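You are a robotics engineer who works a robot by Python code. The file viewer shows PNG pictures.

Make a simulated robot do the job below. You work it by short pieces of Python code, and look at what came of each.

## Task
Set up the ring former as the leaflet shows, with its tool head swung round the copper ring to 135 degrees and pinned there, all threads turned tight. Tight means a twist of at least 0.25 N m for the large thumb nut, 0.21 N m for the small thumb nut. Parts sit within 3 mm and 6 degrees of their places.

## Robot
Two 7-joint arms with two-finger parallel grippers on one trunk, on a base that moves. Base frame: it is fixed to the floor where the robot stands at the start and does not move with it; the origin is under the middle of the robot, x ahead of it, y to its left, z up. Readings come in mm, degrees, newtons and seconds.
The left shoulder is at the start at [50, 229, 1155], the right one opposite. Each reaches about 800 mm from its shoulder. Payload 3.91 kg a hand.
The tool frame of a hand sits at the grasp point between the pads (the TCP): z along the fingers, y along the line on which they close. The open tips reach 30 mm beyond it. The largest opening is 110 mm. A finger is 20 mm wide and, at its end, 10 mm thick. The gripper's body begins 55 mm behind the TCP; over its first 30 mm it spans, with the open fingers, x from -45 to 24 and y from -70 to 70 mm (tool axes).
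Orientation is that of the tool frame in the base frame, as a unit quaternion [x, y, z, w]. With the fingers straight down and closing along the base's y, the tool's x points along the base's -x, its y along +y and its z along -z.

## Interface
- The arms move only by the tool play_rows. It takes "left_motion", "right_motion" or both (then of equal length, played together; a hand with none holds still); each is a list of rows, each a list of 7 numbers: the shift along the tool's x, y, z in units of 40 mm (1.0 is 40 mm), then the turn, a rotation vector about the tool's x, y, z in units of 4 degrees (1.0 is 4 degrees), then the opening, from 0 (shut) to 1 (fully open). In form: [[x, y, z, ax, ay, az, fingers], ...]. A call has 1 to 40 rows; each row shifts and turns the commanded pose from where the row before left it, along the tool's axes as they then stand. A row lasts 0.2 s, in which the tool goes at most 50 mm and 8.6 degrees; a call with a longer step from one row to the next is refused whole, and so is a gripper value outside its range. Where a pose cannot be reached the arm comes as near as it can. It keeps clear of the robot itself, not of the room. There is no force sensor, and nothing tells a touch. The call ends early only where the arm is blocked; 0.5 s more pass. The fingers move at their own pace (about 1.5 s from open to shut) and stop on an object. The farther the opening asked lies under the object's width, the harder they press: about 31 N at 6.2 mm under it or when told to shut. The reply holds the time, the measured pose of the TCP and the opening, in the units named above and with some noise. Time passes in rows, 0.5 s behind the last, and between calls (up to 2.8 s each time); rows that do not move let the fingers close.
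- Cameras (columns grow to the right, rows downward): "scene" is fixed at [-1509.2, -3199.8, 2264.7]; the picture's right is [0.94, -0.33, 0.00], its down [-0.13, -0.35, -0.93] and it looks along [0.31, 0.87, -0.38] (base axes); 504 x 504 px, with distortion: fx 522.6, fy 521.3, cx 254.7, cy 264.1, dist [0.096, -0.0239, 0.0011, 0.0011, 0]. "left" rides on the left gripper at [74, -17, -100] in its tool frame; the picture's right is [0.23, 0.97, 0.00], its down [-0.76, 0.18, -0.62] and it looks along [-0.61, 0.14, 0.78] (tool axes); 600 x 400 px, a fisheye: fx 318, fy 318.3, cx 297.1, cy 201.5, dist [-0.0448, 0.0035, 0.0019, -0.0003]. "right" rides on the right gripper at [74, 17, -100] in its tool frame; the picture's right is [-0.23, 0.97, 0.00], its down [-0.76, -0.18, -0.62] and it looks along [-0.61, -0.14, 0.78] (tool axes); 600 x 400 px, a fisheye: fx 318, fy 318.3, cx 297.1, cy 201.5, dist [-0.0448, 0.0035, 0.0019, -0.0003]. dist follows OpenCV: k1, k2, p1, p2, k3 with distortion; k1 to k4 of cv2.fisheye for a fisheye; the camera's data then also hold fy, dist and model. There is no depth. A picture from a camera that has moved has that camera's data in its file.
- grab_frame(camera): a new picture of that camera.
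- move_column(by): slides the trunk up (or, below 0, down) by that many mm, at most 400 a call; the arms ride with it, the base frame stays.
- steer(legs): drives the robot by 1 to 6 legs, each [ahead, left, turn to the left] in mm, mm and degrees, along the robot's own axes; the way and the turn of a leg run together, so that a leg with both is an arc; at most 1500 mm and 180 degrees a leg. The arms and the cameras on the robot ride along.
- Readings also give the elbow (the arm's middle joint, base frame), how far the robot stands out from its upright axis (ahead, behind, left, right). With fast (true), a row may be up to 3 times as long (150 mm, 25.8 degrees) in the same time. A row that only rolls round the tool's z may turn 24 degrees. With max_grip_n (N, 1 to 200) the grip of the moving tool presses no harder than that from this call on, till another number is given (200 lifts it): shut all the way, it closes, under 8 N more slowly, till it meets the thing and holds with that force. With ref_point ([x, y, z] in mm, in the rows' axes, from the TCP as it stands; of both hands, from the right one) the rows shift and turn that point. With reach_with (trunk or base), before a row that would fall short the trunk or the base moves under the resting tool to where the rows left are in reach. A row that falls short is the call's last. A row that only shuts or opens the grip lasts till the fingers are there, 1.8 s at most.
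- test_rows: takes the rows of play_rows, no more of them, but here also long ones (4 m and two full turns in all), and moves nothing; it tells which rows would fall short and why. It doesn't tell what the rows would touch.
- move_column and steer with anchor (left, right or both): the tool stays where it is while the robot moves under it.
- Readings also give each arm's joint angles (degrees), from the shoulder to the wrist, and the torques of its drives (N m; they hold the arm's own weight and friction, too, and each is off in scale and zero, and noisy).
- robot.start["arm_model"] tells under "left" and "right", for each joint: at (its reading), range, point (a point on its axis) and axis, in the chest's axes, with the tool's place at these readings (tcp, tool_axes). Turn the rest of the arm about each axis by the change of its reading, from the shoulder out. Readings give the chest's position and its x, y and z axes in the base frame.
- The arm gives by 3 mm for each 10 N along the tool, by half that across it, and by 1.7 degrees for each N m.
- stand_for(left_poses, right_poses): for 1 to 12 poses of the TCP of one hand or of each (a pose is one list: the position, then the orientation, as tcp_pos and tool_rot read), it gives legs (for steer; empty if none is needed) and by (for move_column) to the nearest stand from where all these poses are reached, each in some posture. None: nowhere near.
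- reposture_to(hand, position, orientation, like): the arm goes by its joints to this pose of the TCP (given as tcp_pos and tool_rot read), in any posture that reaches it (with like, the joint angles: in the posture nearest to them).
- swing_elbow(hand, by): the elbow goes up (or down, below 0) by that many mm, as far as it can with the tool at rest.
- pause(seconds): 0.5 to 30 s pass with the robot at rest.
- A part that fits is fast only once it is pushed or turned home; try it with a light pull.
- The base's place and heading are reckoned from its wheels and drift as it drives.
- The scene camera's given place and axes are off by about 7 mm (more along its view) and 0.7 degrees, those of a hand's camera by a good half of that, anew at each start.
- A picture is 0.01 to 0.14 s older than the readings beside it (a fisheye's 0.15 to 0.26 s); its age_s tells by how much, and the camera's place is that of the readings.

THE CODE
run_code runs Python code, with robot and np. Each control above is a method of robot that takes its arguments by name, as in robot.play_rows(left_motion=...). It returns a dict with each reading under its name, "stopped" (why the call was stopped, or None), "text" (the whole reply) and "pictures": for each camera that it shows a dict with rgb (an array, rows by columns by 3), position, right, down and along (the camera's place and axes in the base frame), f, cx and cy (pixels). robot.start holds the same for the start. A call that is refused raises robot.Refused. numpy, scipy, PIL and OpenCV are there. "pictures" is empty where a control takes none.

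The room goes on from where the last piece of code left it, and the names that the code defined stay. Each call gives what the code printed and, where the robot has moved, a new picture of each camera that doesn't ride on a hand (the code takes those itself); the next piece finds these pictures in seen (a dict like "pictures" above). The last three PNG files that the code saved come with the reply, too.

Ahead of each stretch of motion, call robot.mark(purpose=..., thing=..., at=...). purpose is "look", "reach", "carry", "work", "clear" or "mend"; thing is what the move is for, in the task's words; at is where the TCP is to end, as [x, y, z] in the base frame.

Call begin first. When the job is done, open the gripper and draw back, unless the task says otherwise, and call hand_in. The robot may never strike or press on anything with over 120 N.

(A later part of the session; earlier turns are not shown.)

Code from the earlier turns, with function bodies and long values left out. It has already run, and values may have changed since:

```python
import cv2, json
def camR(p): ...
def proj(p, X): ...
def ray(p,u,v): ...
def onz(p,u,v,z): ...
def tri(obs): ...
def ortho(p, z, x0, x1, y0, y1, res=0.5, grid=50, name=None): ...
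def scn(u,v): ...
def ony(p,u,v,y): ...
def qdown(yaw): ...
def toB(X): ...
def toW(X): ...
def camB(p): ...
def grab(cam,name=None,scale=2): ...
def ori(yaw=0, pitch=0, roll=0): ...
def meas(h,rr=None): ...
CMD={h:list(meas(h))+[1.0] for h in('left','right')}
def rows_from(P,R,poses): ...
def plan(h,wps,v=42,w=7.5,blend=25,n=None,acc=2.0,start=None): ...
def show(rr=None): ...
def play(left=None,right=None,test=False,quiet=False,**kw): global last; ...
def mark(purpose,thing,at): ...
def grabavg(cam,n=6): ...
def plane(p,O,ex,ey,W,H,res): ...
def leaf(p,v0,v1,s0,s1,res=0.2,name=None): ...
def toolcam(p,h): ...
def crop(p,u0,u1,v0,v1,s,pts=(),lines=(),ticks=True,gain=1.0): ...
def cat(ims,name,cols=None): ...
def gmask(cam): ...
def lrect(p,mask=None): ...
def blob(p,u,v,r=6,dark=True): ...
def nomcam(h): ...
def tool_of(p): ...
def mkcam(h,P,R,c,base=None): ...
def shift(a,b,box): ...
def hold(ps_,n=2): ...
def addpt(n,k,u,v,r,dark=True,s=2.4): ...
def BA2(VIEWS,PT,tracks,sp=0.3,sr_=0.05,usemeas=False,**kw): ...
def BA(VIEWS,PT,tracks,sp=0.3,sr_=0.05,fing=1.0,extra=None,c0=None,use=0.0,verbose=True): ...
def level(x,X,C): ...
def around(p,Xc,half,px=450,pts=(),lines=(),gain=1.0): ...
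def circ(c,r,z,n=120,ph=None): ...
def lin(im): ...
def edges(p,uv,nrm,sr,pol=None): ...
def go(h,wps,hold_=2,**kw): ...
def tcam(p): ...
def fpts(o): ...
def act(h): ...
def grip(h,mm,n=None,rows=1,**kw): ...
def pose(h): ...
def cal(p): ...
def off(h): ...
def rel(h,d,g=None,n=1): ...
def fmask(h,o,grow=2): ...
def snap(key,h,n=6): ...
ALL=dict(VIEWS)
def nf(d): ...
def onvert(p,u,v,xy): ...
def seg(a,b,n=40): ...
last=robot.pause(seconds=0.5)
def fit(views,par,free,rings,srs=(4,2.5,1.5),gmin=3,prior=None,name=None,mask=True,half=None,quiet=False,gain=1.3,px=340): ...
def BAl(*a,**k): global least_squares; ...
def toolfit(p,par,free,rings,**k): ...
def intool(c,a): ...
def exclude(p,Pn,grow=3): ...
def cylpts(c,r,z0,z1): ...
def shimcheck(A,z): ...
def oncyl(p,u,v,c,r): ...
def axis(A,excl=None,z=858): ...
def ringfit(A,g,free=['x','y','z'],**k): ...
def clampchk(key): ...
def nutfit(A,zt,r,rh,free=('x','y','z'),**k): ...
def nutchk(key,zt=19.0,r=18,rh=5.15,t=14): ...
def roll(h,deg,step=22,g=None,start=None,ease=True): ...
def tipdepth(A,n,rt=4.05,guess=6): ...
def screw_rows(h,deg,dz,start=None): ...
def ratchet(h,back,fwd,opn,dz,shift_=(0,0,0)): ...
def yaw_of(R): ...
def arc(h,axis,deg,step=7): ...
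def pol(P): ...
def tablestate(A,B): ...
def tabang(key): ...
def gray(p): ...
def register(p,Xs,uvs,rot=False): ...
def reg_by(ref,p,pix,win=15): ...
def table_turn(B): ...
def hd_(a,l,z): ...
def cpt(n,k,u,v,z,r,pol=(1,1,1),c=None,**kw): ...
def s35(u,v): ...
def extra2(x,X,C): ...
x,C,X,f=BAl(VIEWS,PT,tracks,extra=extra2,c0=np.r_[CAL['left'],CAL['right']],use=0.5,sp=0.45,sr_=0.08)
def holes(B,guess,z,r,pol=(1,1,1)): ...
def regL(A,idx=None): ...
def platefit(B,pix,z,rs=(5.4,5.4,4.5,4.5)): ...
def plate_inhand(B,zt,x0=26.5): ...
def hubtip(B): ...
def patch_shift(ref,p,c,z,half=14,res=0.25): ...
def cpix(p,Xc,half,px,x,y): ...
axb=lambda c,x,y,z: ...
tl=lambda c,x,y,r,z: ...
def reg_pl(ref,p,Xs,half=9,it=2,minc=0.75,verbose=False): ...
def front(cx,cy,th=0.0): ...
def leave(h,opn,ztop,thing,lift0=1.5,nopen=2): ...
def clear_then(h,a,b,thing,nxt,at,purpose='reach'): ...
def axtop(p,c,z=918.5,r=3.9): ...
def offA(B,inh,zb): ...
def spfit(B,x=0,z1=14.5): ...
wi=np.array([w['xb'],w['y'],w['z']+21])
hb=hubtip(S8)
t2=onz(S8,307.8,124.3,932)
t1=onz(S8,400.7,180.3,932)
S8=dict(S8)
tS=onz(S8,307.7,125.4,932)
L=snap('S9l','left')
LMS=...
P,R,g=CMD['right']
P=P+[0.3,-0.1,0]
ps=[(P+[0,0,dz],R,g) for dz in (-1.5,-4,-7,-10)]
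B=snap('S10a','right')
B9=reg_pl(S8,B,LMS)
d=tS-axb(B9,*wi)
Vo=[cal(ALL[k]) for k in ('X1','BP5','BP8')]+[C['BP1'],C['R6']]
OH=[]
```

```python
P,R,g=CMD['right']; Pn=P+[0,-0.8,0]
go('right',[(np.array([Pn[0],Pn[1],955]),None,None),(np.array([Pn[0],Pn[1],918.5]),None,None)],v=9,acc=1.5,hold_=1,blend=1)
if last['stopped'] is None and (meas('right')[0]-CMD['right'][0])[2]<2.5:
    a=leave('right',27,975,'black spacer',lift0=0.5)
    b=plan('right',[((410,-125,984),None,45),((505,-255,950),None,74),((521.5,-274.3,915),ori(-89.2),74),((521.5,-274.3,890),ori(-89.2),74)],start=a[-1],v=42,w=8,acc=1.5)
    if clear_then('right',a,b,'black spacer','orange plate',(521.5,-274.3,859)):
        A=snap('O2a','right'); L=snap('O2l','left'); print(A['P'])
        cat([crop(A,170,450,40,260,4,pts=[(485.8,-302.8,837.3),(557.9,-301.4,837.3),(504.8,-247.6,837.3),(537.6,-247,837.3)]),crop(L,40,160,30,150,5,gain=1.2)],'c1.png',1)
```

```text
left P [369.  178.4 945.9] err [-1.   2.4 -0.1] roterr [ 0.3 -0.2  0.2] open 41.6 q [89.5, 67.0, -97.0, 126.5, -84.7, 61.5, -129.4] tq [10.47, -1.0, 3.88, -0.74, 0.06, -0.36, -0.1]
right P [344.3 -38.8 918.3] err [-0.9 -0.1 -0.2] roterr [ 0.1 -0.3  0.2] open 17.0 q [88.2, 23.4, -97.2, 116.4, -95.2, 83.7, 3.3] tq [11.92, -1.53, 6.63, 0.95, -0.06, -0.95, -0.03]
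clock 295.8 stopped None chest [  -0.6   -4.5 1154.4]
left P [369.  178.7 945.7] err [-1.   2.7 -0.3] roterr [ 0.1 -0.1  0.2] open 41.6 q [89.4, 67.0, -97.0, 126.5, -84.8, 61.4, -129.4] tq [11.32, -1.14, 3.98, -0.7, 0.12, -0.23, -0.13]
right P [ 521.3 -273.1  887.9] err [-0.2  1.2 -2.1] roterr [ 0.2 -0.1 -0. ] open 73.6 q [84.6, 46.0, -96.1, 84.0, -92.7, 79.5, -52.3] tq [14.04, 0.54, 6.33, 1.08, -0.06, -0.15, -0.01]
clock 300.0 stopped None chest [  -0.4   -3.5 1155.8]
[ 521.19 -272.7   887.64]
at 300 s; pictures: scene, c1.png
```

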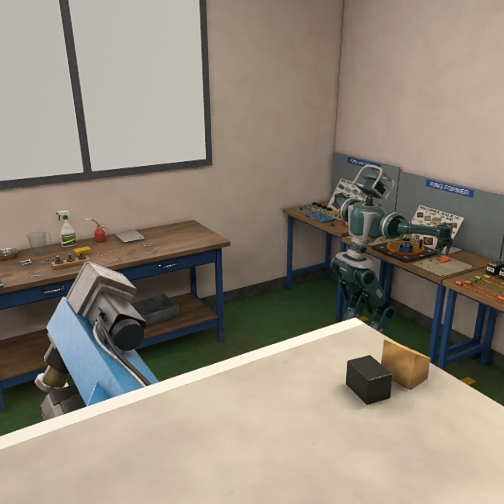

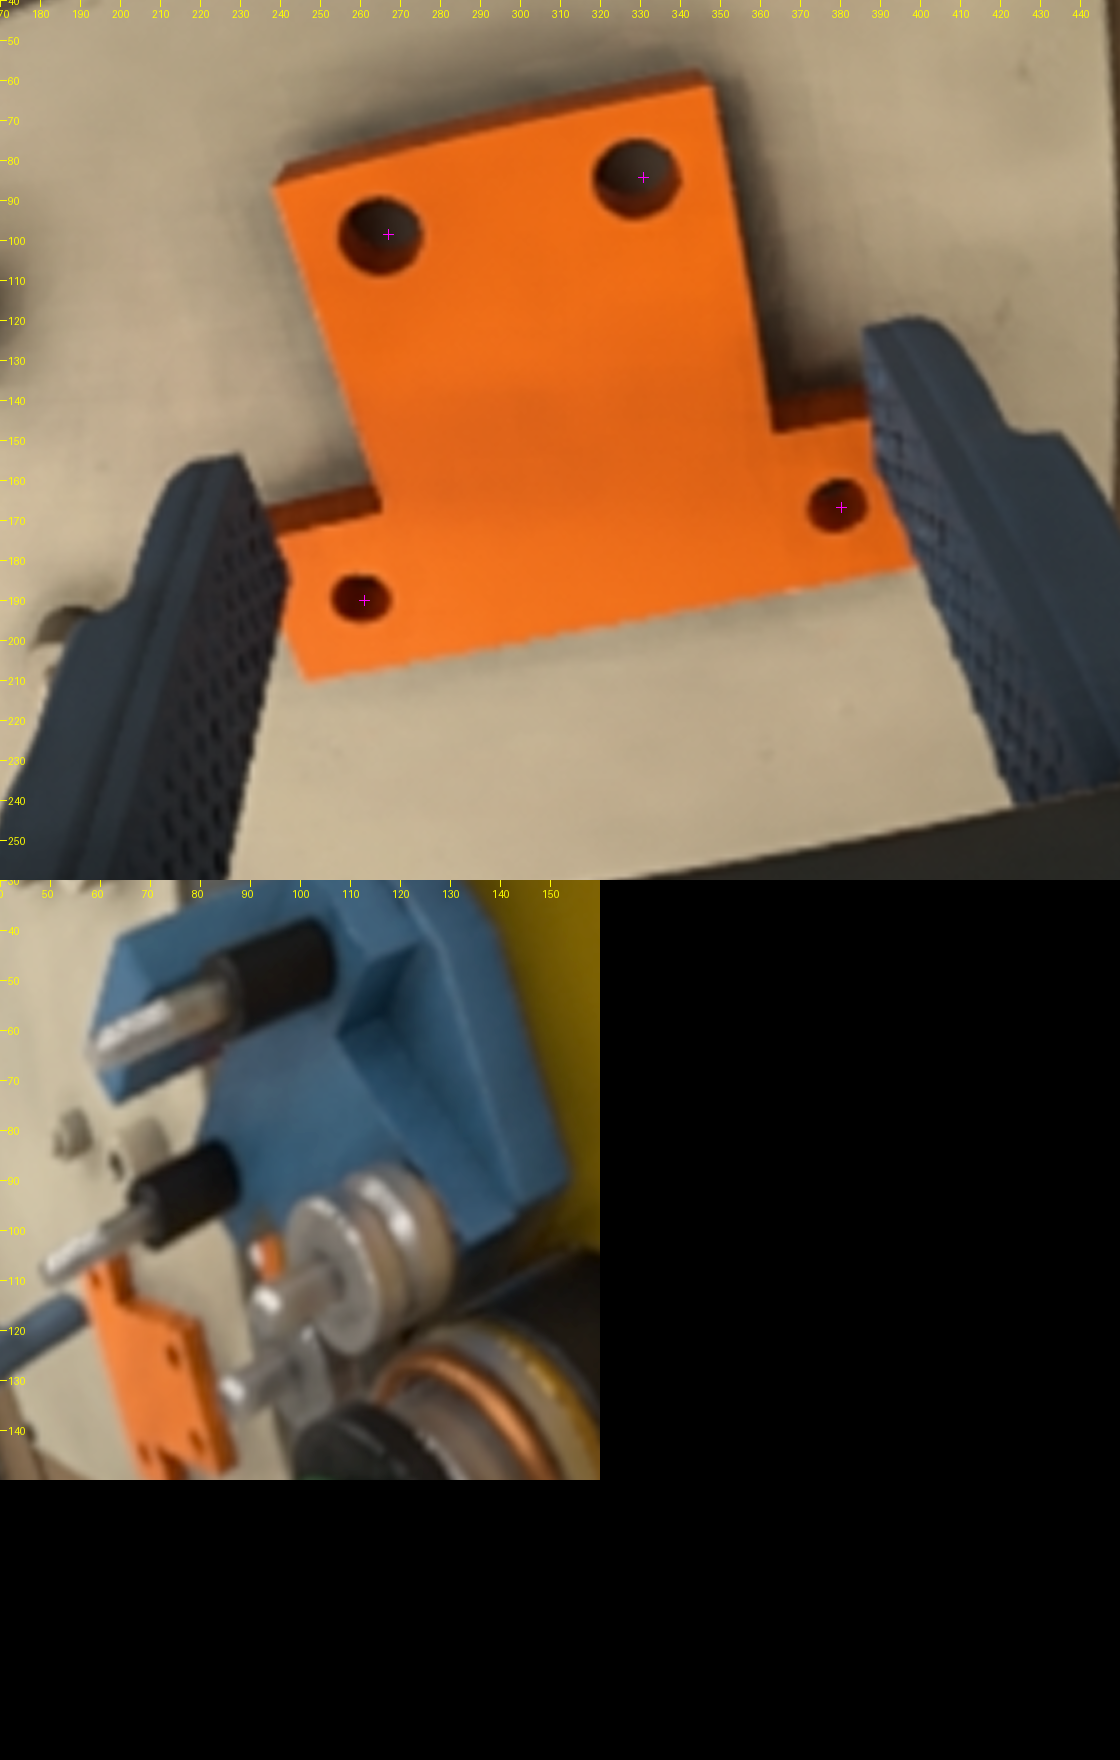

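```python
hh,m1,m2,ang=platefit(A,[(265,99),(329,84.5),(260,189.5),(379,166.3)],837.3)
print(m1,m2,'axle spacing',np.linalg.norm(hh[0,:2]-hh[1,:2]))
for nm,px_ in (('in1',(265.3,167.5)),('in2',(363.3,148)),('e1',(238.3,86.5)),('e2',(348,61.3))):
    Xk=onz(A,*px_,837.3); e=(m2-m1)/np.linalg.norm(m2-m1); print(nm,((Xk-m1)@e).round(1),np.cross(e,Xk-m1)[2].round(1))
for k in ('BP2','BP6','BP7','BP11','BP12'): print(k,cal(ALL[k])['P'],ALL[k]['cmd'][0],ALL[k]['open'])
```

```text
[[ 503.67 -247.66  837.3     5.37]
 [ 536.68 -247.04  837.3     5.41]
 [ 485.23 -302.34  837.3     4.51]
 [ 557.22 -301.05  837.3     4.58]] len 54.36 w 72.0 yaw -88.94
[ 520.18 -247.35  837.3 ] [ 521.22 -301.7   837.3 ] axle spacing 33.0177228240482
in1 39.9 -28.3
in2 40.1 28.2
e1 -10.4 -27.5
e2 -10.3 28.1
BP2 [ 453.   -393.77  861.67] [ 451.3  -393.57  861.62] 69.5
BP6 [ 452.43 -378.05  859.7 ] [ 451.77 -378.53  859.6 ] 68.6
BP7 [ 452.48 -377.97  858.69] [ 451.91 -377.95  857.59] 55.7
BP11 [390.26 -44.34 911.18] [389.9  -44.55 912.5 ] 55.7
BP12 [390.55 -45.3  902.59] [389.9  -44.55 903.5 ] 67.9
at 300 s; pictures: none, as the robot has not moved
```

```python
P=np.array([521.0,-274.9,859.8])
go('right',[(P,ori(-88.95),68)],hold_=1,v=14)
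grip('right',0,rows=3)
B=snap('O3a','right'); print(B['P'])
def oplate(B,zt,x0=26.5):
    return fit([tcam(B)],dict(x=x0,y=0,z=zt,k=0,r=5.40),['x','y','z','k'],[dict(x='x+k*0.288',y='y-16.5',r='r',z='z',pol=[1,0.4,0.1]),dict(x='x-k*0.288',y='y+16.5',r='r',z='z',pol=[1,0.4,0.1])],gmin=1,srs=(4,2.5,1.5),px=500,mask=False)
q0=oplate(B,B['P'][2]-837.3)
cat(q0['ims']+[crop(B,170,450,40,260,3)],'c1.png')
```

```text
left P [369.  178.8 945.7] err [-1.   2.8 -0.3] roterr [ 0.1 -0.1  0.2] open 41.6 q [89.4, 67.0, -97.0, 126.5, -84.8, 61.4, -129.4] tq [10.66, -0.13, 4.65, -0.43, 0.08, -0.36, -0.01]
right P [ 521.9 -272.3  858.7] err [ 0.9  2.6 -1.1] roterr [ 0.2 -0.1  0.2] open 68.5 q [81.7, 45.2, -96.8, 82.4, -94.2, 76.5, -53.3] tq [14.14, 0.67, 5.96, 0.6, -0.04, -0.13, -0.03]
clock 301.3 stopped None chest [  -0.4   -3.4 1155.8]
left P [368.9 178.8 945.8] err [-1.1  2.8 -0.2] roterr [ 0.1 -0.1  0.2] open 41.6 q [89.4, 67.0, -97.0, 126.5, -84.8, 61.4, -129.4] tq [10.46, -1.36, 4.44, -0.67, 0.11, -0.27, -0.01]
right P [ 521.8 -272.2  858.7] err [ 0.8  2.7 -1.1] roterr [ 0.2 -0.   0.2] open 55.9 q [81.7, 45.1, -96.8, 82.4, -94.2, 76.5, -53.3] tq [14.68, 0.28, 5.83, 0.58, 0.04, 0.16, -0.03]
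clock 302.5 stopped None chest [  -0.4   -3.4 1155.8]
[ 521.9  -272.88  858.46]
{'x': 25.78, 'y': -0.01, 'z': 20.99, 'k': -0.0, 'r': 5.4} n 184 med 0.08
at 303 s; pictures: scene, c1.png
```

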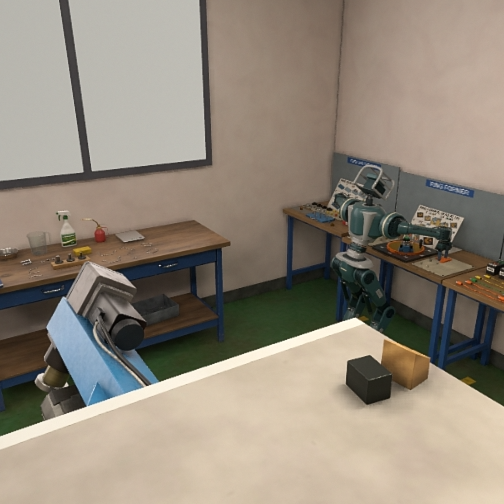

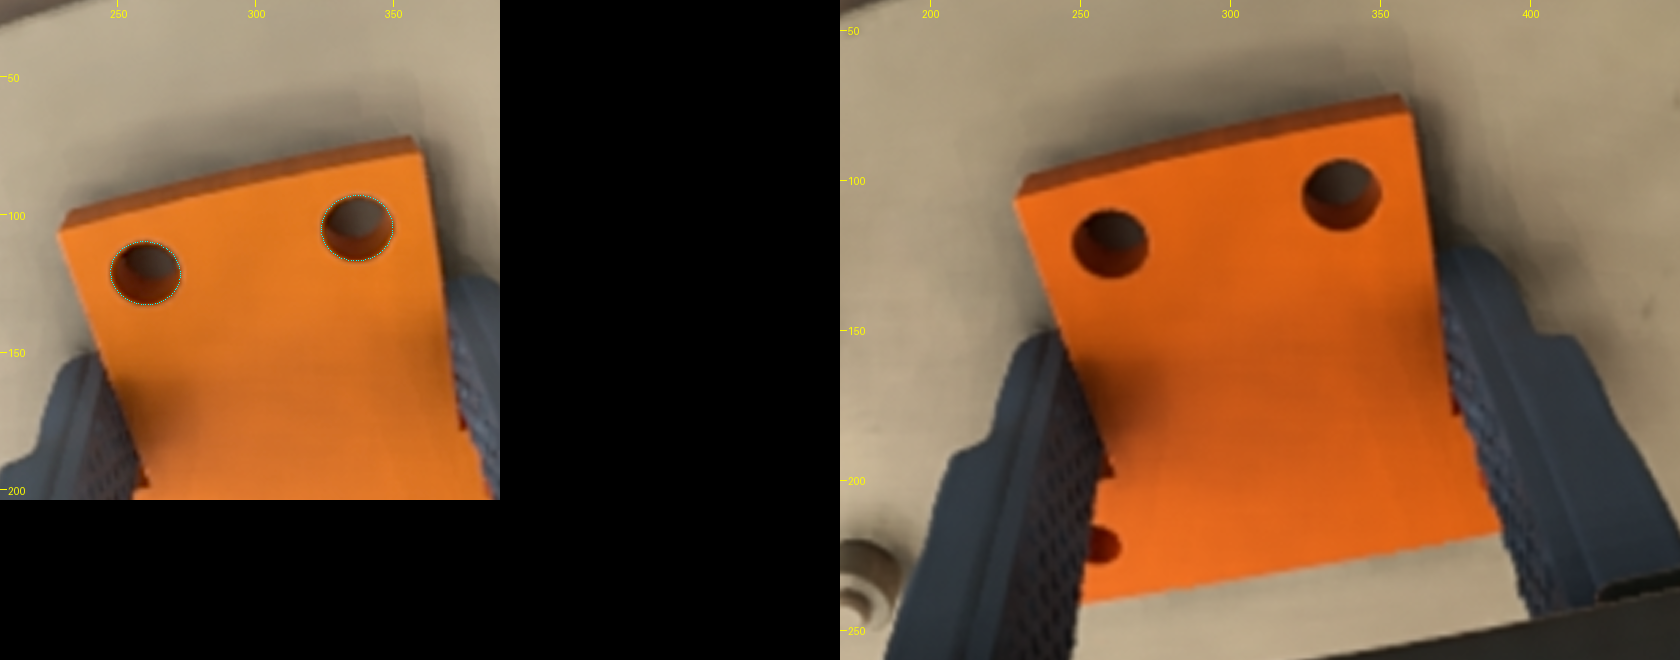

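```python
tgO=np.array([391.0,-43.6])
mark('carry','orange plate',(tgO[0],tgO[1],935.5))
P0=CMD['right'][0].copy()
go('right',[(P0+[0,0,25],None,None),(P0+[-8,12,62],ori(-93),None)],v=22,blend=10,hold_=1)
B=snap('O4a','right'); q1=oplate(B,21,25.8)
cat([crop(B,170,450,40,260,3)],'c1.png')
```

```text
left P [369.2 178.6 945.7] err [-0.8  2.6 -0.3] roterr [ 0.2 -0.   0.2] open 41.6 q [89.4, 67.0, -97.0, 126.5, -84.7, 61.5, -129.4] tq [10.25, -1.47, 4.31, -0.85, 0.11, -0.29, -0.05]
right P [ 511.4 -261.6  919.7] err [-1.6  1.3 -2.1] roterr [0.  0.2 0.1] open 55.9 q [87.3, 46.8, -94.2, 88.2, -91.5, 84.0, -45.6] tq [16.65, 0.65, 7.62, 0.62, -0.03, -0.04, -0.01]
clock 303.9 stopped None chest [  -0.2   -3.6 1155.8]
{'x': 25.88, 'y': -0.05, 'z': 20.81, 'k': -0.01, 'r': 5.4} n 168 med 0.16
at 304 s; pictures: scene, c1.png
```

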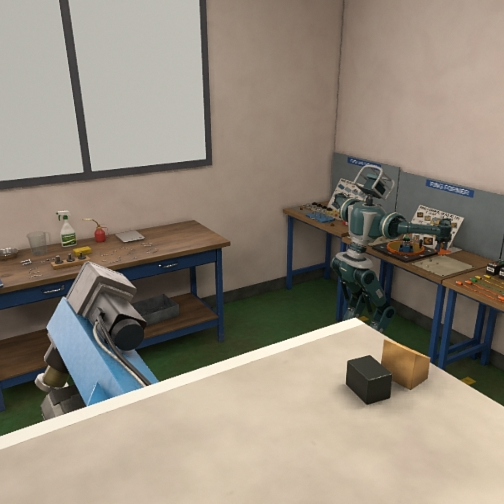

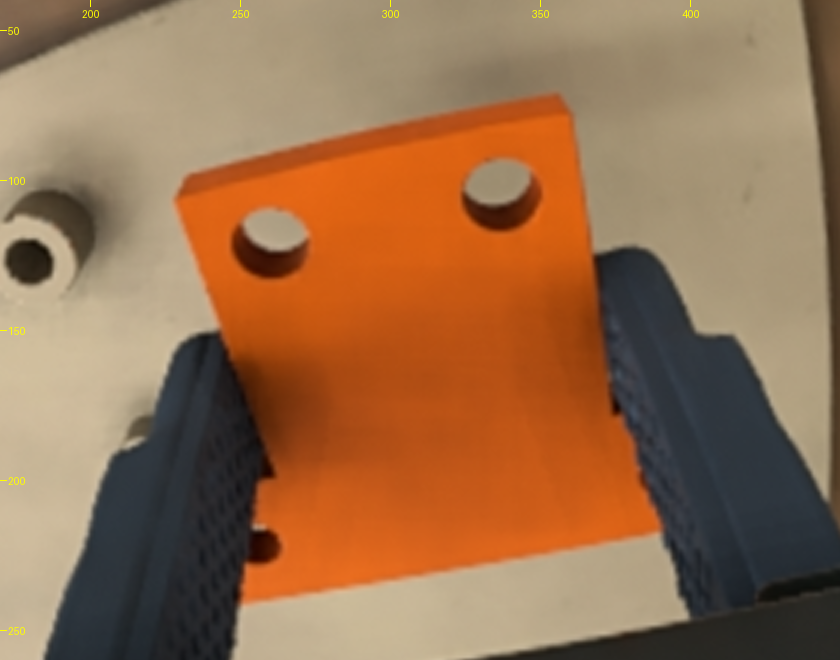

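```python
wp=[((478,-205,985),ori(-105),None),((402,-62,988),ori(-132),None),((tgO[0],tgO[1],984),ori(-134.5),None),((tgO[0],tgO[1],969),ori(-134.5),None)]
go('right',wp,v=28,w=6,blend=14,acc=2.5)
B=snap('O5a','right'); L=snap('O5l','left'); q1=oplate(B,21,25.8); hb=hubtip(B)
def rep(B,q,hb):
    H=np.array([hb['x'],hb['y']]); m=axb(B,q['x'],q['y'],q['z']); s=axb(B,q['x']-54.4,q['y']+54.4*np.radians(q['k'])*0,q['z']+10)
    print('axle mid - hub',(m[:2]-H).round(2),'stud mid - hub',(s[:2]-H).round(2),'yaw',round(yaw_of(B['R']),2),'k',round(q['k'],2),'z',s[2].round(1)); return s[:2]-H
rep(B,q1,hb)
for k in ('BP9','BP10','BP11'):
    c=cal(ALL[k]); print(k); qq=plate_inhand(c,19,26.5); rep(c,qq,hubtip(c))
cat([crop(B,130,470,0,280,3.2),crop(L,0,130,20,150,6.8,gain=1.2)],'c1.png',1)
```

```text
left P [369.1 178.7 945.6] err [-0.9  2.7 -0.4] roterr [ 0.2 -0.1  0.2] open 41.6 q [89.3, 67.0, -97.1, 126.5, -84.8, 61.4, -129.4] tq [10.33, -0.7, 4.7, -0.97, 0.09, -0.31, -0.1]
right P [390.6 -42.2 966.6] err [-0.4  1.4 -2.4] roterr [-0.1 -0.1  0.1] open 55.9 q [92.8, 23.9, -92.9, 108.4, -88.2, 87.5, 38.7] tq [14.96, -0.26, 7.64, 0.16, 0.06, -0.01, -0.08]
clock 307.0 stopped None chest [   1.2   -3.5 1156.7]
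{'x': 25.92, 'y': 0.07, 'z': 20.74, 'k': -0.02, 'r': 5.4} n 182 med 0.14
{'x': 439.89, 'y': 5.22, 'z': 933.0, 'r': 4.05} n 93 med 0.07
axle mid - hub [-30.63 -29.29] stud mid - hub [-68.54 -68.28] yaw -134.21 k -0.02 z 936.3
BP9
{'x': 25.88, 'y': -0.19, 'z': 18.77, 'k': -0.19, 'r': 5.42} n 161 med 0.15
{'x': 438.65, 'y': 4.92, 'z': 933.0, 'r': 4.07} n 93 med 0.06
axle mid - hub [-30.03 -29.91] stud mid - hub [-68.02 -68.89] yaw -134.27 k -0.19 z 936.7
BP10
{'x': 25.94, 'y': -0.18, 'z': 18.68, 'k': -0.26, 'r': 5.42} n 165 med 0.18
{'x': 440.27, 'y': 4.98, 'z': 933.0, 'r': 4.04} n 78 med 0.06
axle mid - hub [-31.78 -29.84] stud mid - hub [-69.76 -68.79] yaw -134.29 k -0.26 z 926.7
BP11
{'x': 26.19, 'y': -0.11, 'z': 18.14, 'k': -0.06, 'r': 5.42} n 172 med 0.24
{'x': 439.05, 'y': 4.87, 'z': 933.0, 'r': 4.05} n 93 med 0.07
axle mid - hub [-30.6  -30.38] stud mid - hub [-68.57 -69.35] yaw -134.25 k -0.06 z 883.1
at 307 s; pictures: scene, c1.png
```

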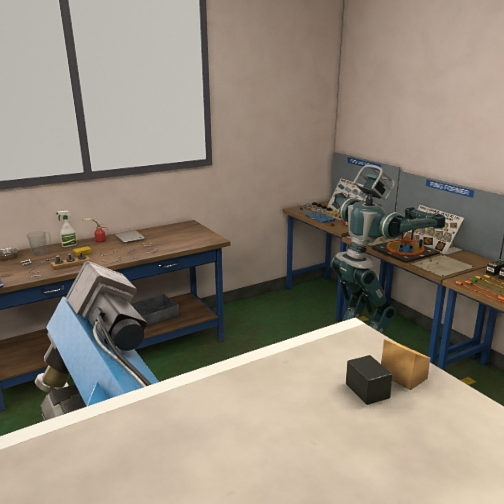

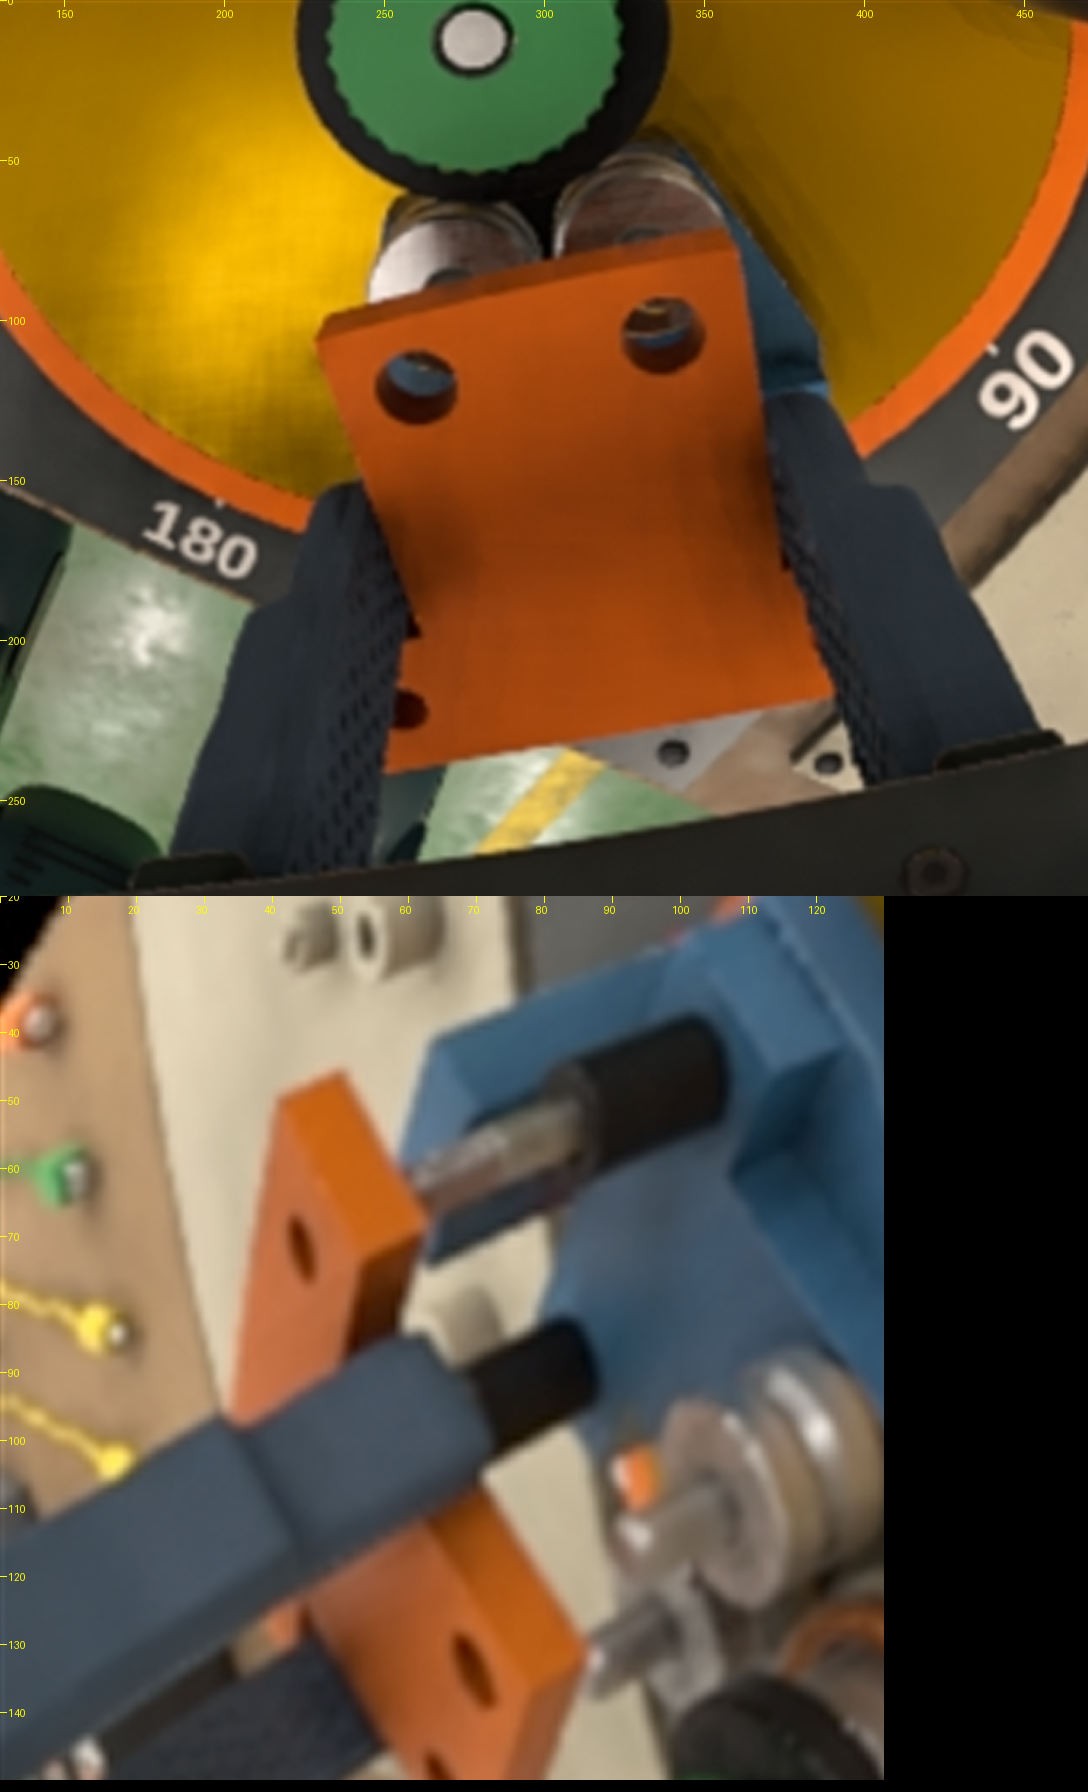

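```python
def lk(a,b,pts,win=11):
    p0=np.array(pts,np.float32); p1,st,_=cv2.calcOpticalFlowPyrLK(gray(a),gray(b),p0,None,winSize=(win,win),maxLevel=1); return p1-p0
ref=ALL['X1l']
pts=[(96,7),(100,12),(19.8,13.5),(184,150),(112,19),(124,17),(139,39),(153,88),(107,61),(143,96)]
for k in ('Y1l','W6l','S1l','S6l','O2l','O5l'):
    print(k,lk(ref,ALL[k],pts).round(1).tolist())
# side view: predicted hole and stud
S2h=axb(B,q1['x']-54.4,-36,q1['z']); print(S2h)
Lm=dict(L,mask=np.ones((400,600),np.uint8))
hl=fit([Lm],dict(x=S2h[0],y=S2h[1],z=S2h[2],r=4.3),['x','z'],[dict(r='r',z='z',pol=[1,0.5,0.2])],gmin=0.5,srs=(3,2,1.5),px=500)
L0=cal(ALL['O2l'])
st=np.array([np.r_[hl['x'],hl['y'],z] for z in np.linspace(884,946,60)])
cat(hl['ims']+[crop(L,35,110,35,90,10,lines=[st],gain=1.2),crop(L0,35,110,35,90,10,lines=[st],gain=1.2)],'c1.png',2)
```

```text
Y1l [[-0.20000000298023224, 0.20000000298023224], [-0.20000000298023224, 0.10000000149011612], [-0.10000000149011612, 0.0], [-0.30000001192092896, 0.20000000298023224], [-0.20000000298023224, 0.10000000149011612], [-0.30000001192092896, -0.0], [-1.399999976158142, -1.2999999523162842], [-0.30000001192092896, 0.10000000149011612], [-0.20000000298023224, -0.0], [-0.6000000238418579, 0.30000001192092896]]
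W6l [[-0.30000001192092896, 0.20000000298023224], [-0.30000001192092896, 0.10000000149011612], [-0.10000000149011612, 0.0], [-0.4000000059604645, 0.20000000298023224], [-0.30000001192092896, 0.5], [-0.10000000149011612, 0.800000011920929], [-2.799999952316284, -3.0], [-0.4000000059604645, 0.5], [-0.4000000059604645, 0.0], [-0.4000000059604645, 0.4000000059604645]]
S1l [[-0.20000000298023224, 0.20000000298023224], [-0.30000001192092896, -0.0], [-0.10000000149011612, 0.0], [-0.4000000059604645, 0.30000001192092896], [-0.20000000298023224, 0.30000001192092896], [-0.30000001192092896, 0.699999988079071], [-3.799999952316284, -4.699999809265137], [0.30000001192092896, -0.0], [-0.20000000298023224, -0.10000000149011612], [-0.5, 0.20000000298023224]]
S6l [[-0.20000000298023224, 0.10000000149011612], [-0.20000000298023224, 0.20000000298023224], [-0.10000000149011612, -0.0], [-0.30000001192092896, 0.10000000149011612], [-0.10000000149011612, 0.10000000149011612], [0.30000001192092896, 0.6000000238418579], [-1.899999976158142, -2.4000000953674316], [0.20000000298023224, 0.0], [-0.20000000298023224, -0.20000000298023224], [-0.6000000238418579, 0.30000001192092896]]
O2l [[-0.20000000298023224, 0.20000000298023224], [-0.20000000298023224, 0.30000001192092896], [-0.10000000149011612, 0.10000000149011612], [-0.30000001192092896, 0.4000000059604645], [0.20000000298023224, -0.20000000298023224], [-0.30000001192092896, 0.20000000298023224], [-0.4000000059604645, -0.20000000298023224], [0.4000000059604645, -0.20000000298023224], [-0.800000011920929, 0.699999988079071], [-0.6000000238418579, 0.4000000059604645]]
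O5l [[-0.30000001192092896, -0.10000000149011612], [-0.10000000149011612, 0.4000000059604645], [-0.4000000059604645, 0.0], [-0.5, 0.10000000149011612], [-4.5, 4.0], [1.399999976158142, 1.2999999523162842], [-1.2000000476837158, -4.199999809265137], [0.8999999761581421, 0.0], [-1.2999999523162842, 1.7999999523162842], [-0.5, 0.30000001192092896]]
[345.47 -37.9  946.23]
{'x': 344.21, 'y': -37.9, 'z': 946.86, 'r': 4.3} n 92 med 0.06
at 307 s; pictures: c1.png
```

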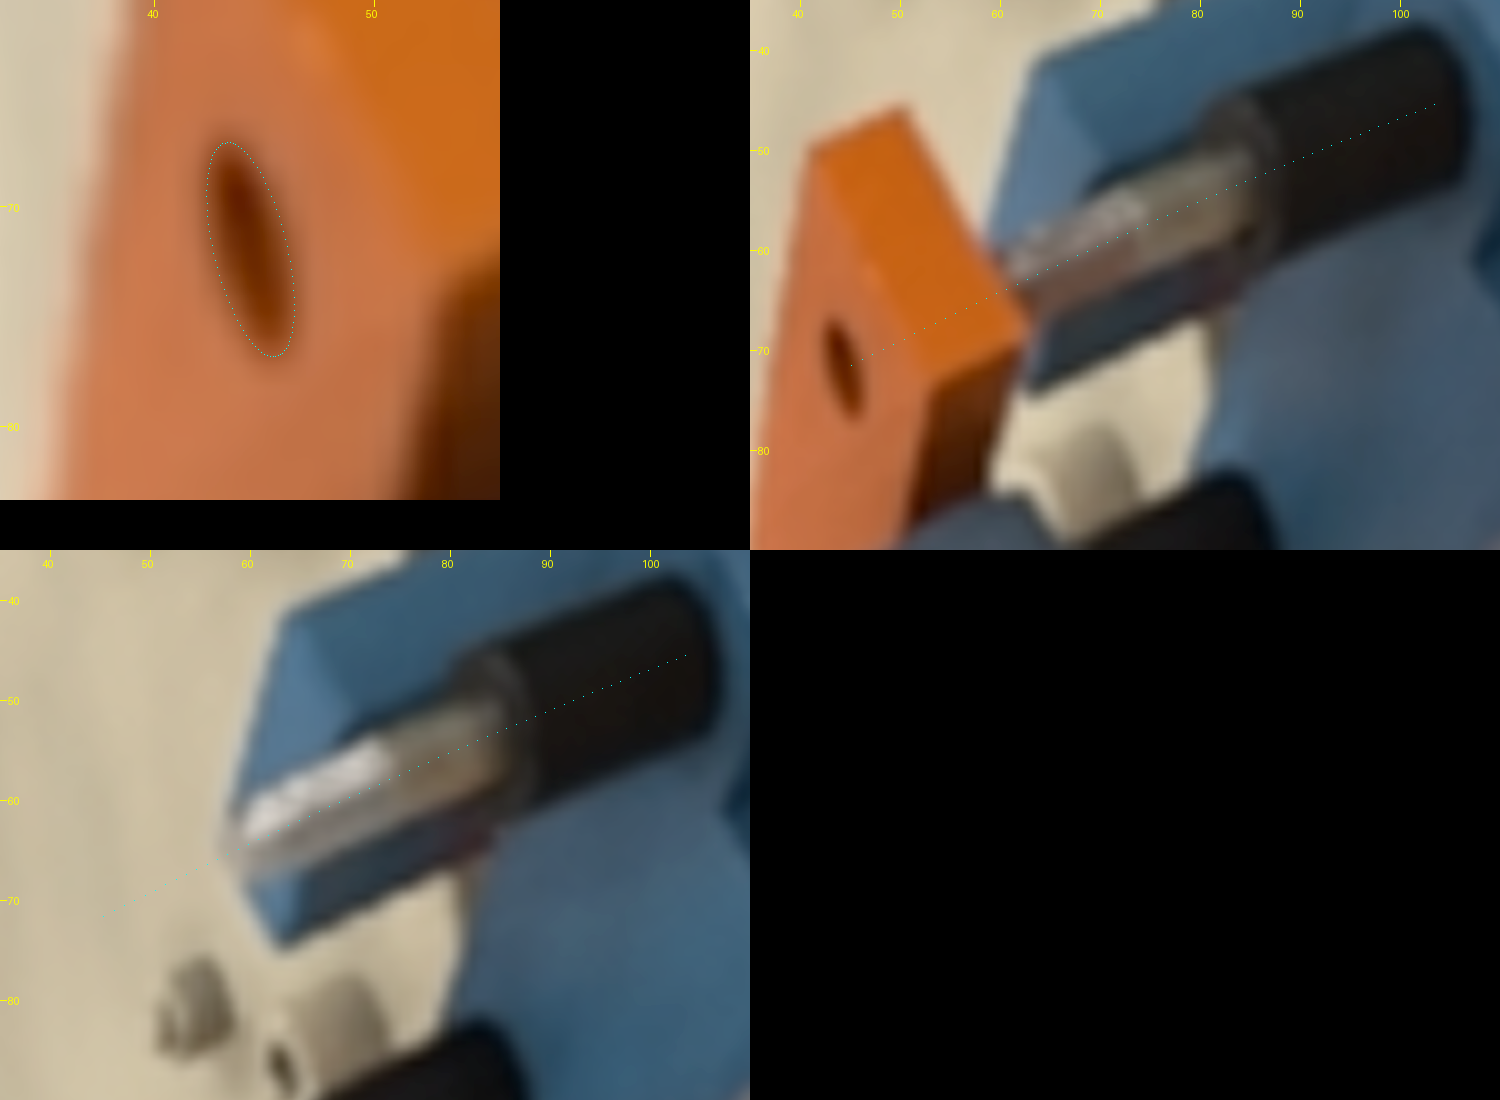

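```python
P,R,g=CMD['right']; P=P+[0,-0.6,0]; R=ori(-134.7)
ps=[(P+[0,0,dz],R,g) for dz in (-1.5,-3.5,-6,-8.5,-10.5)]
play(right=hold(ps,1))
B=snap('O6a','right'); L=snap('O6l','left'); q1=oplate(B,21,25.8); hb=hubtip(B); s=rep(B,q1,hb)
cat([crop(B,200,420,40,260,3.6),crop(L,20,120,30,150,6.6,gain=1.2)],'c1.png')
```

```text
left P [369.1 178.7 945.6] err [-0.9  2.7 -0.4] roterr [ 0.2 -0.1  0.2] open 41.6 q [89.3, 67.0, -97.1, 126.5, -84.8, 61.4, -129.4] tq [11.0, -1.16, 4.94, -0.76, 0.12, -0.25, -0.08]
right P [391.4 -43.9 957.7] err [ 0.4  0.3 -0.8] roterr [-0.1 -0.   0.3] open 55.9 q [91.8, 23.9, -93.8, 108.4, -89.5, 86.6, 38.8] tq [14.79, 0.34, 7.69, 0.45, -0.16, -0.27, -0.14]
clock 308.3 stopped None chest [   1.2   -3.7 1156.6]
{'x': 25.91, 'y': 0.07, 'z': 20.89, 'k': 0.09, 'r': 5.4} n 181 med 0.16
{'x': 440.16, 'y': 4.83, 'z': 933.0, 'r': 4.0} n 93 med 0.06
axle mid - hub [-30.64 -29.93] stud mid - hub [-68.62 -68.86] yaw -134.32 k 0.09 z 925.8
at 308 s; pictures: scene, c1.png
```

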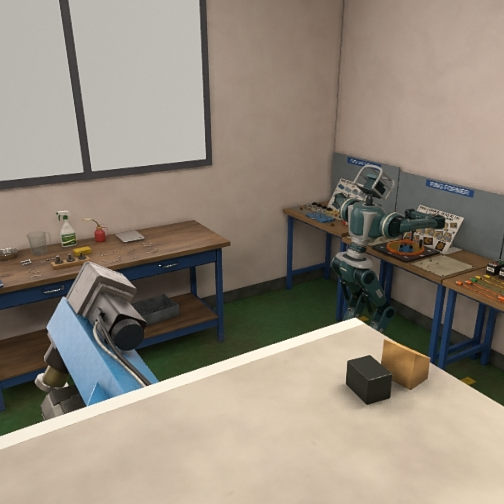

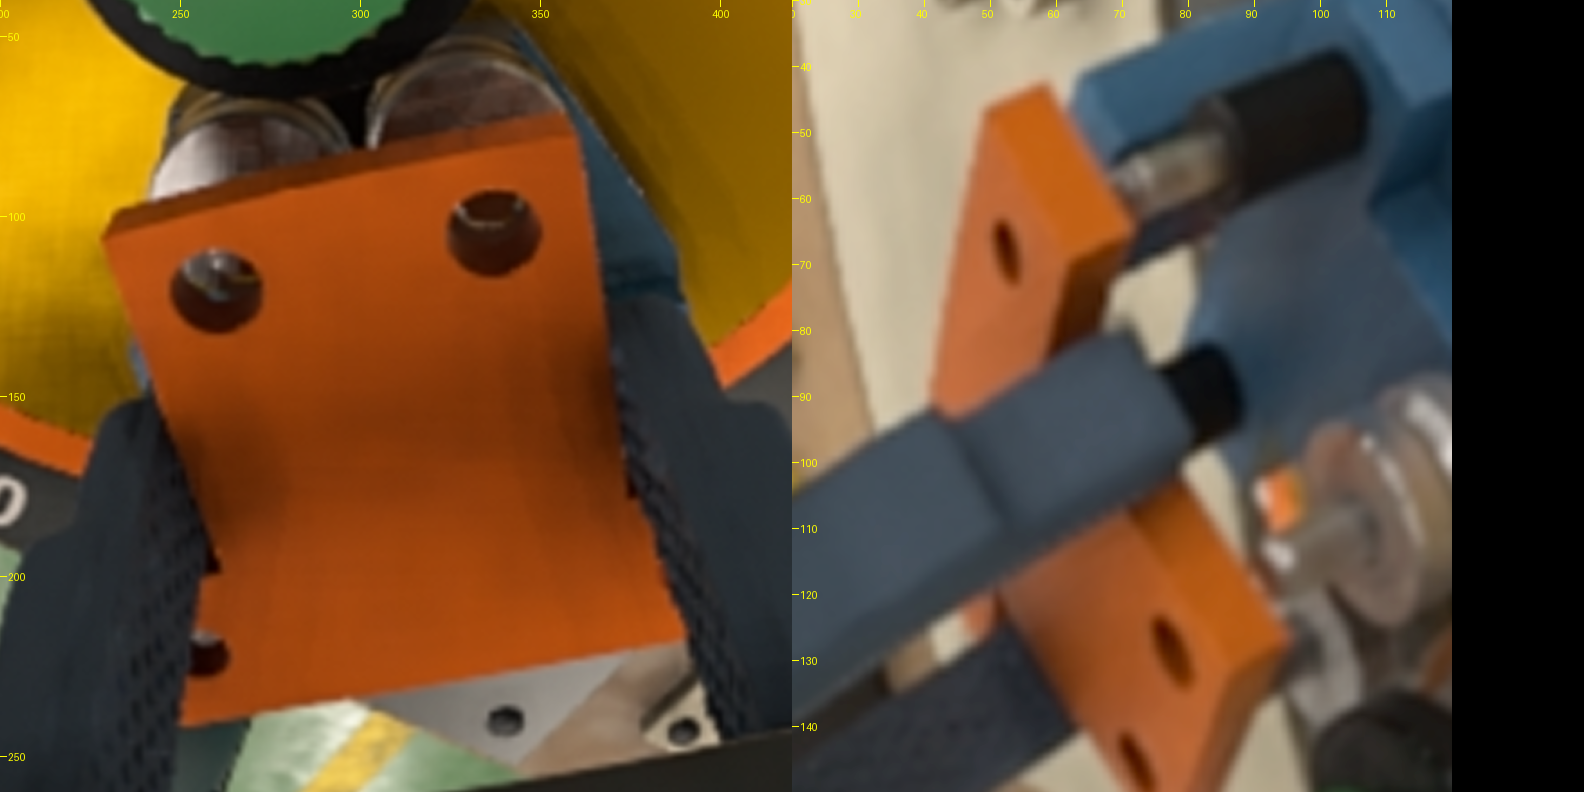

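```python
P,R,g=CMD['right']
ps=[(P+[0,0,dz],R,g) for dz in (-3,-6,-8.5,-11,-13)]
play(right=hold(ps,1))
B=snap('O7a','right'); L=snap('O7l','left'); q1=oplate(B,21,25.8); hb=hubtip(B); s=rep(B,q1,hb)
cat([crop(B,200,420,40,260,3.6),crop(L,20,120,30,150,6.6,gain=1.2)],'c1.png')
```

```text
left P [369.  178.6 945.7] err [-1.   2.6 -0.3] roterr [ 0.3 -0.2  0.2] open 41.6 q [89.3, 67.0, -97.1, 126.5, -84.8, 61.4, -129.4] tq [10.85, -0.46, 4.8, -0.81, 0.04, -0.27, -0.07]
right P [391.1 -43.5 943.5] err [ 0.1  0.7 -2. ] roterr [-0.3  0.   0.2] open 55.9 q [90.6, 23.7, -94.8, 108.2, -91.0, 85.7, 39.0] tq [14.52, -0.09, 7.7, 0.29, -0.14, -0.45, -0.12]
clock 309.7 stopped None chest [   1.1   -3.7 1156.6]
{'x': 25.94, 'y': 0.1, 'z': 20.97, 'k': 0.05, 'r': 5.4} n 184 med 0.13
{'x': 440.07, 'y': 4.68, 'z': 933.0, 'r': 4.06} n 93 med 0.06
axle mid - hub [-30.37 -29.99] stud mid - hub [-68.46 -68.82] yaw -134.47 k 0.05 z 912.6
at 310 s; pictures: scene, c1.png
```

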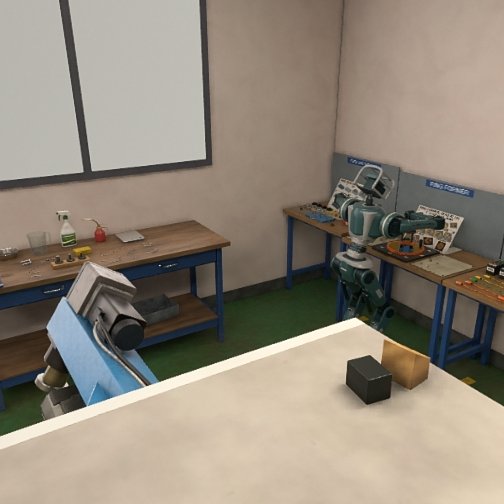

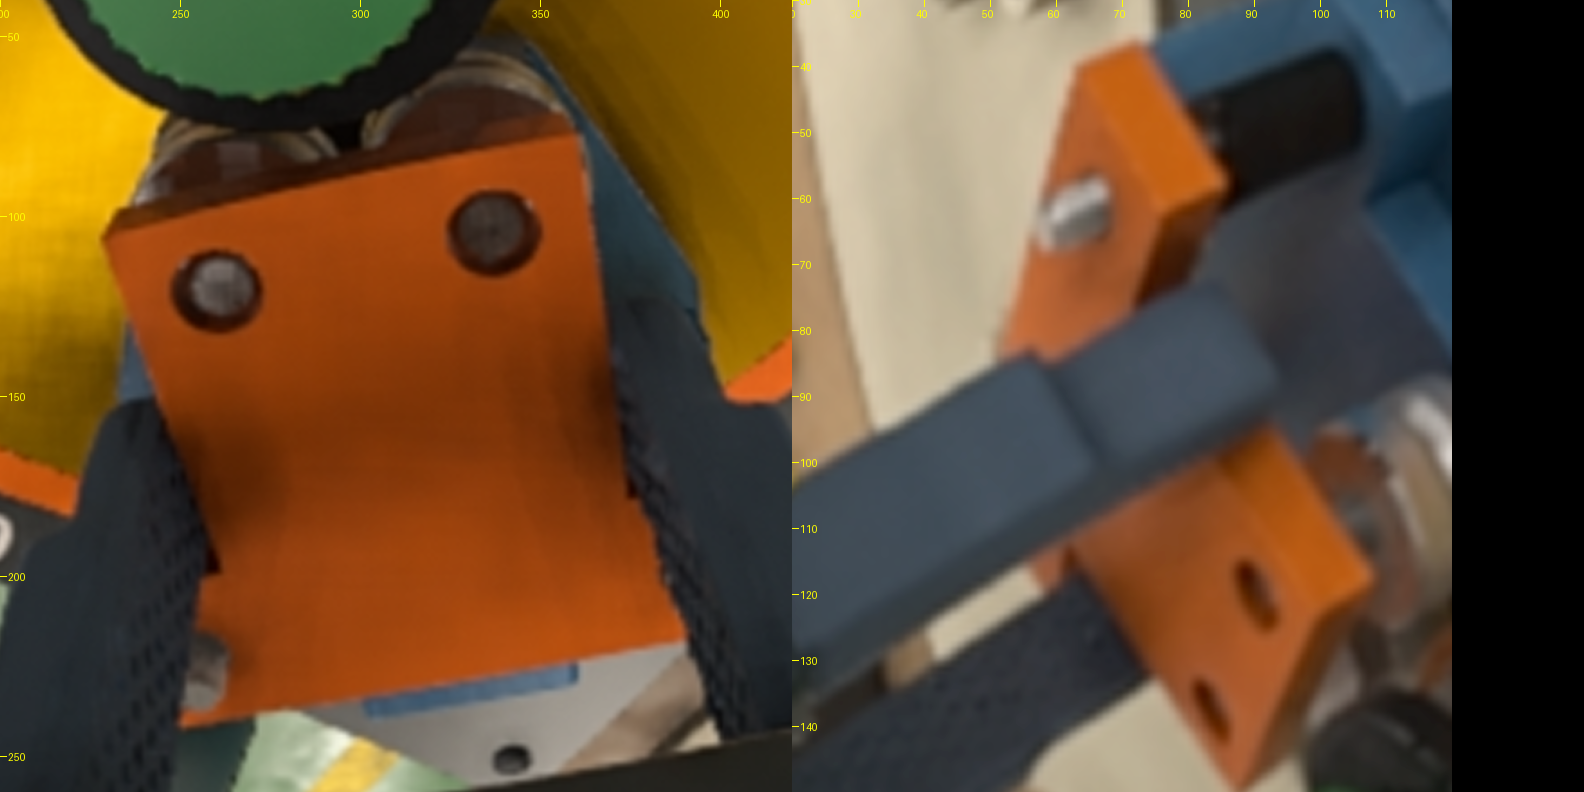

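```python
P,R,g=CMD['right']; P=P+[-0.2,-0.2,0]
ps=[(P+[0,0,dz],R,g) for dz in (-3,-6,-8.5,-10)]
play(right=hold(ps,1))
B=snap('O8a','right'); L=snap('O8l','left'); q1=oplate(B,21,25.8); hb=hubtip(B); s=rep(B,q1,hb)
cat([crop(B,200,420,40,260,3.6),crop(L,30,140,25,150,6.3,gain=1.2)],'c1.png')
ims=[crop(cal(ALL[k]),0,600,0,400,1.6,gain=1.1) for k in ('L6','K1','G1','N1')]
cat(ims,'c2.png',2)
```

```text
left P [368.9 178.5 945.9] err [-1.1  2.5 -0.1] roterr [ 0.3 -0.2  0.2] open 41.6 q [89.3, 67.0, -97.1, 126.4, -84.9, 61.4, -129.4] tq [10.48, -1.13, 3.95, -0.79, 0.08, -0.37, -0.13]
right P [391.6 -43.3 936.2] err [0.8 1.1 0.7] roterr [-0.1  0.1  0.1] open 55.9 q [89.8, 23.6, -95.3, 107.8, -91.7, 85.2, 38.9] tq [13.81, -1.28, 6.82, 0.33, -0.39, -0.61, -0.11]
clock 310.7 stopped None chest [   0.7   -3.7 1156.8]
{'x': 26.8, 'y': 0.3, 'z': 19.22, 'k': -0.05, 'r': 5.4} n 118 med 0.32
{'x': 440.09, 'y': 4.8, 'z': 933.0, 'r': 4.06} n 93 med 0.08
axle mid - hub [-29.4  -29.78] stud mid - hub [-67.65 -68.52] yaw -134.64 k -0.05 z 906.8
at 311 s; pictures: scene, c1.png, c2.png
```

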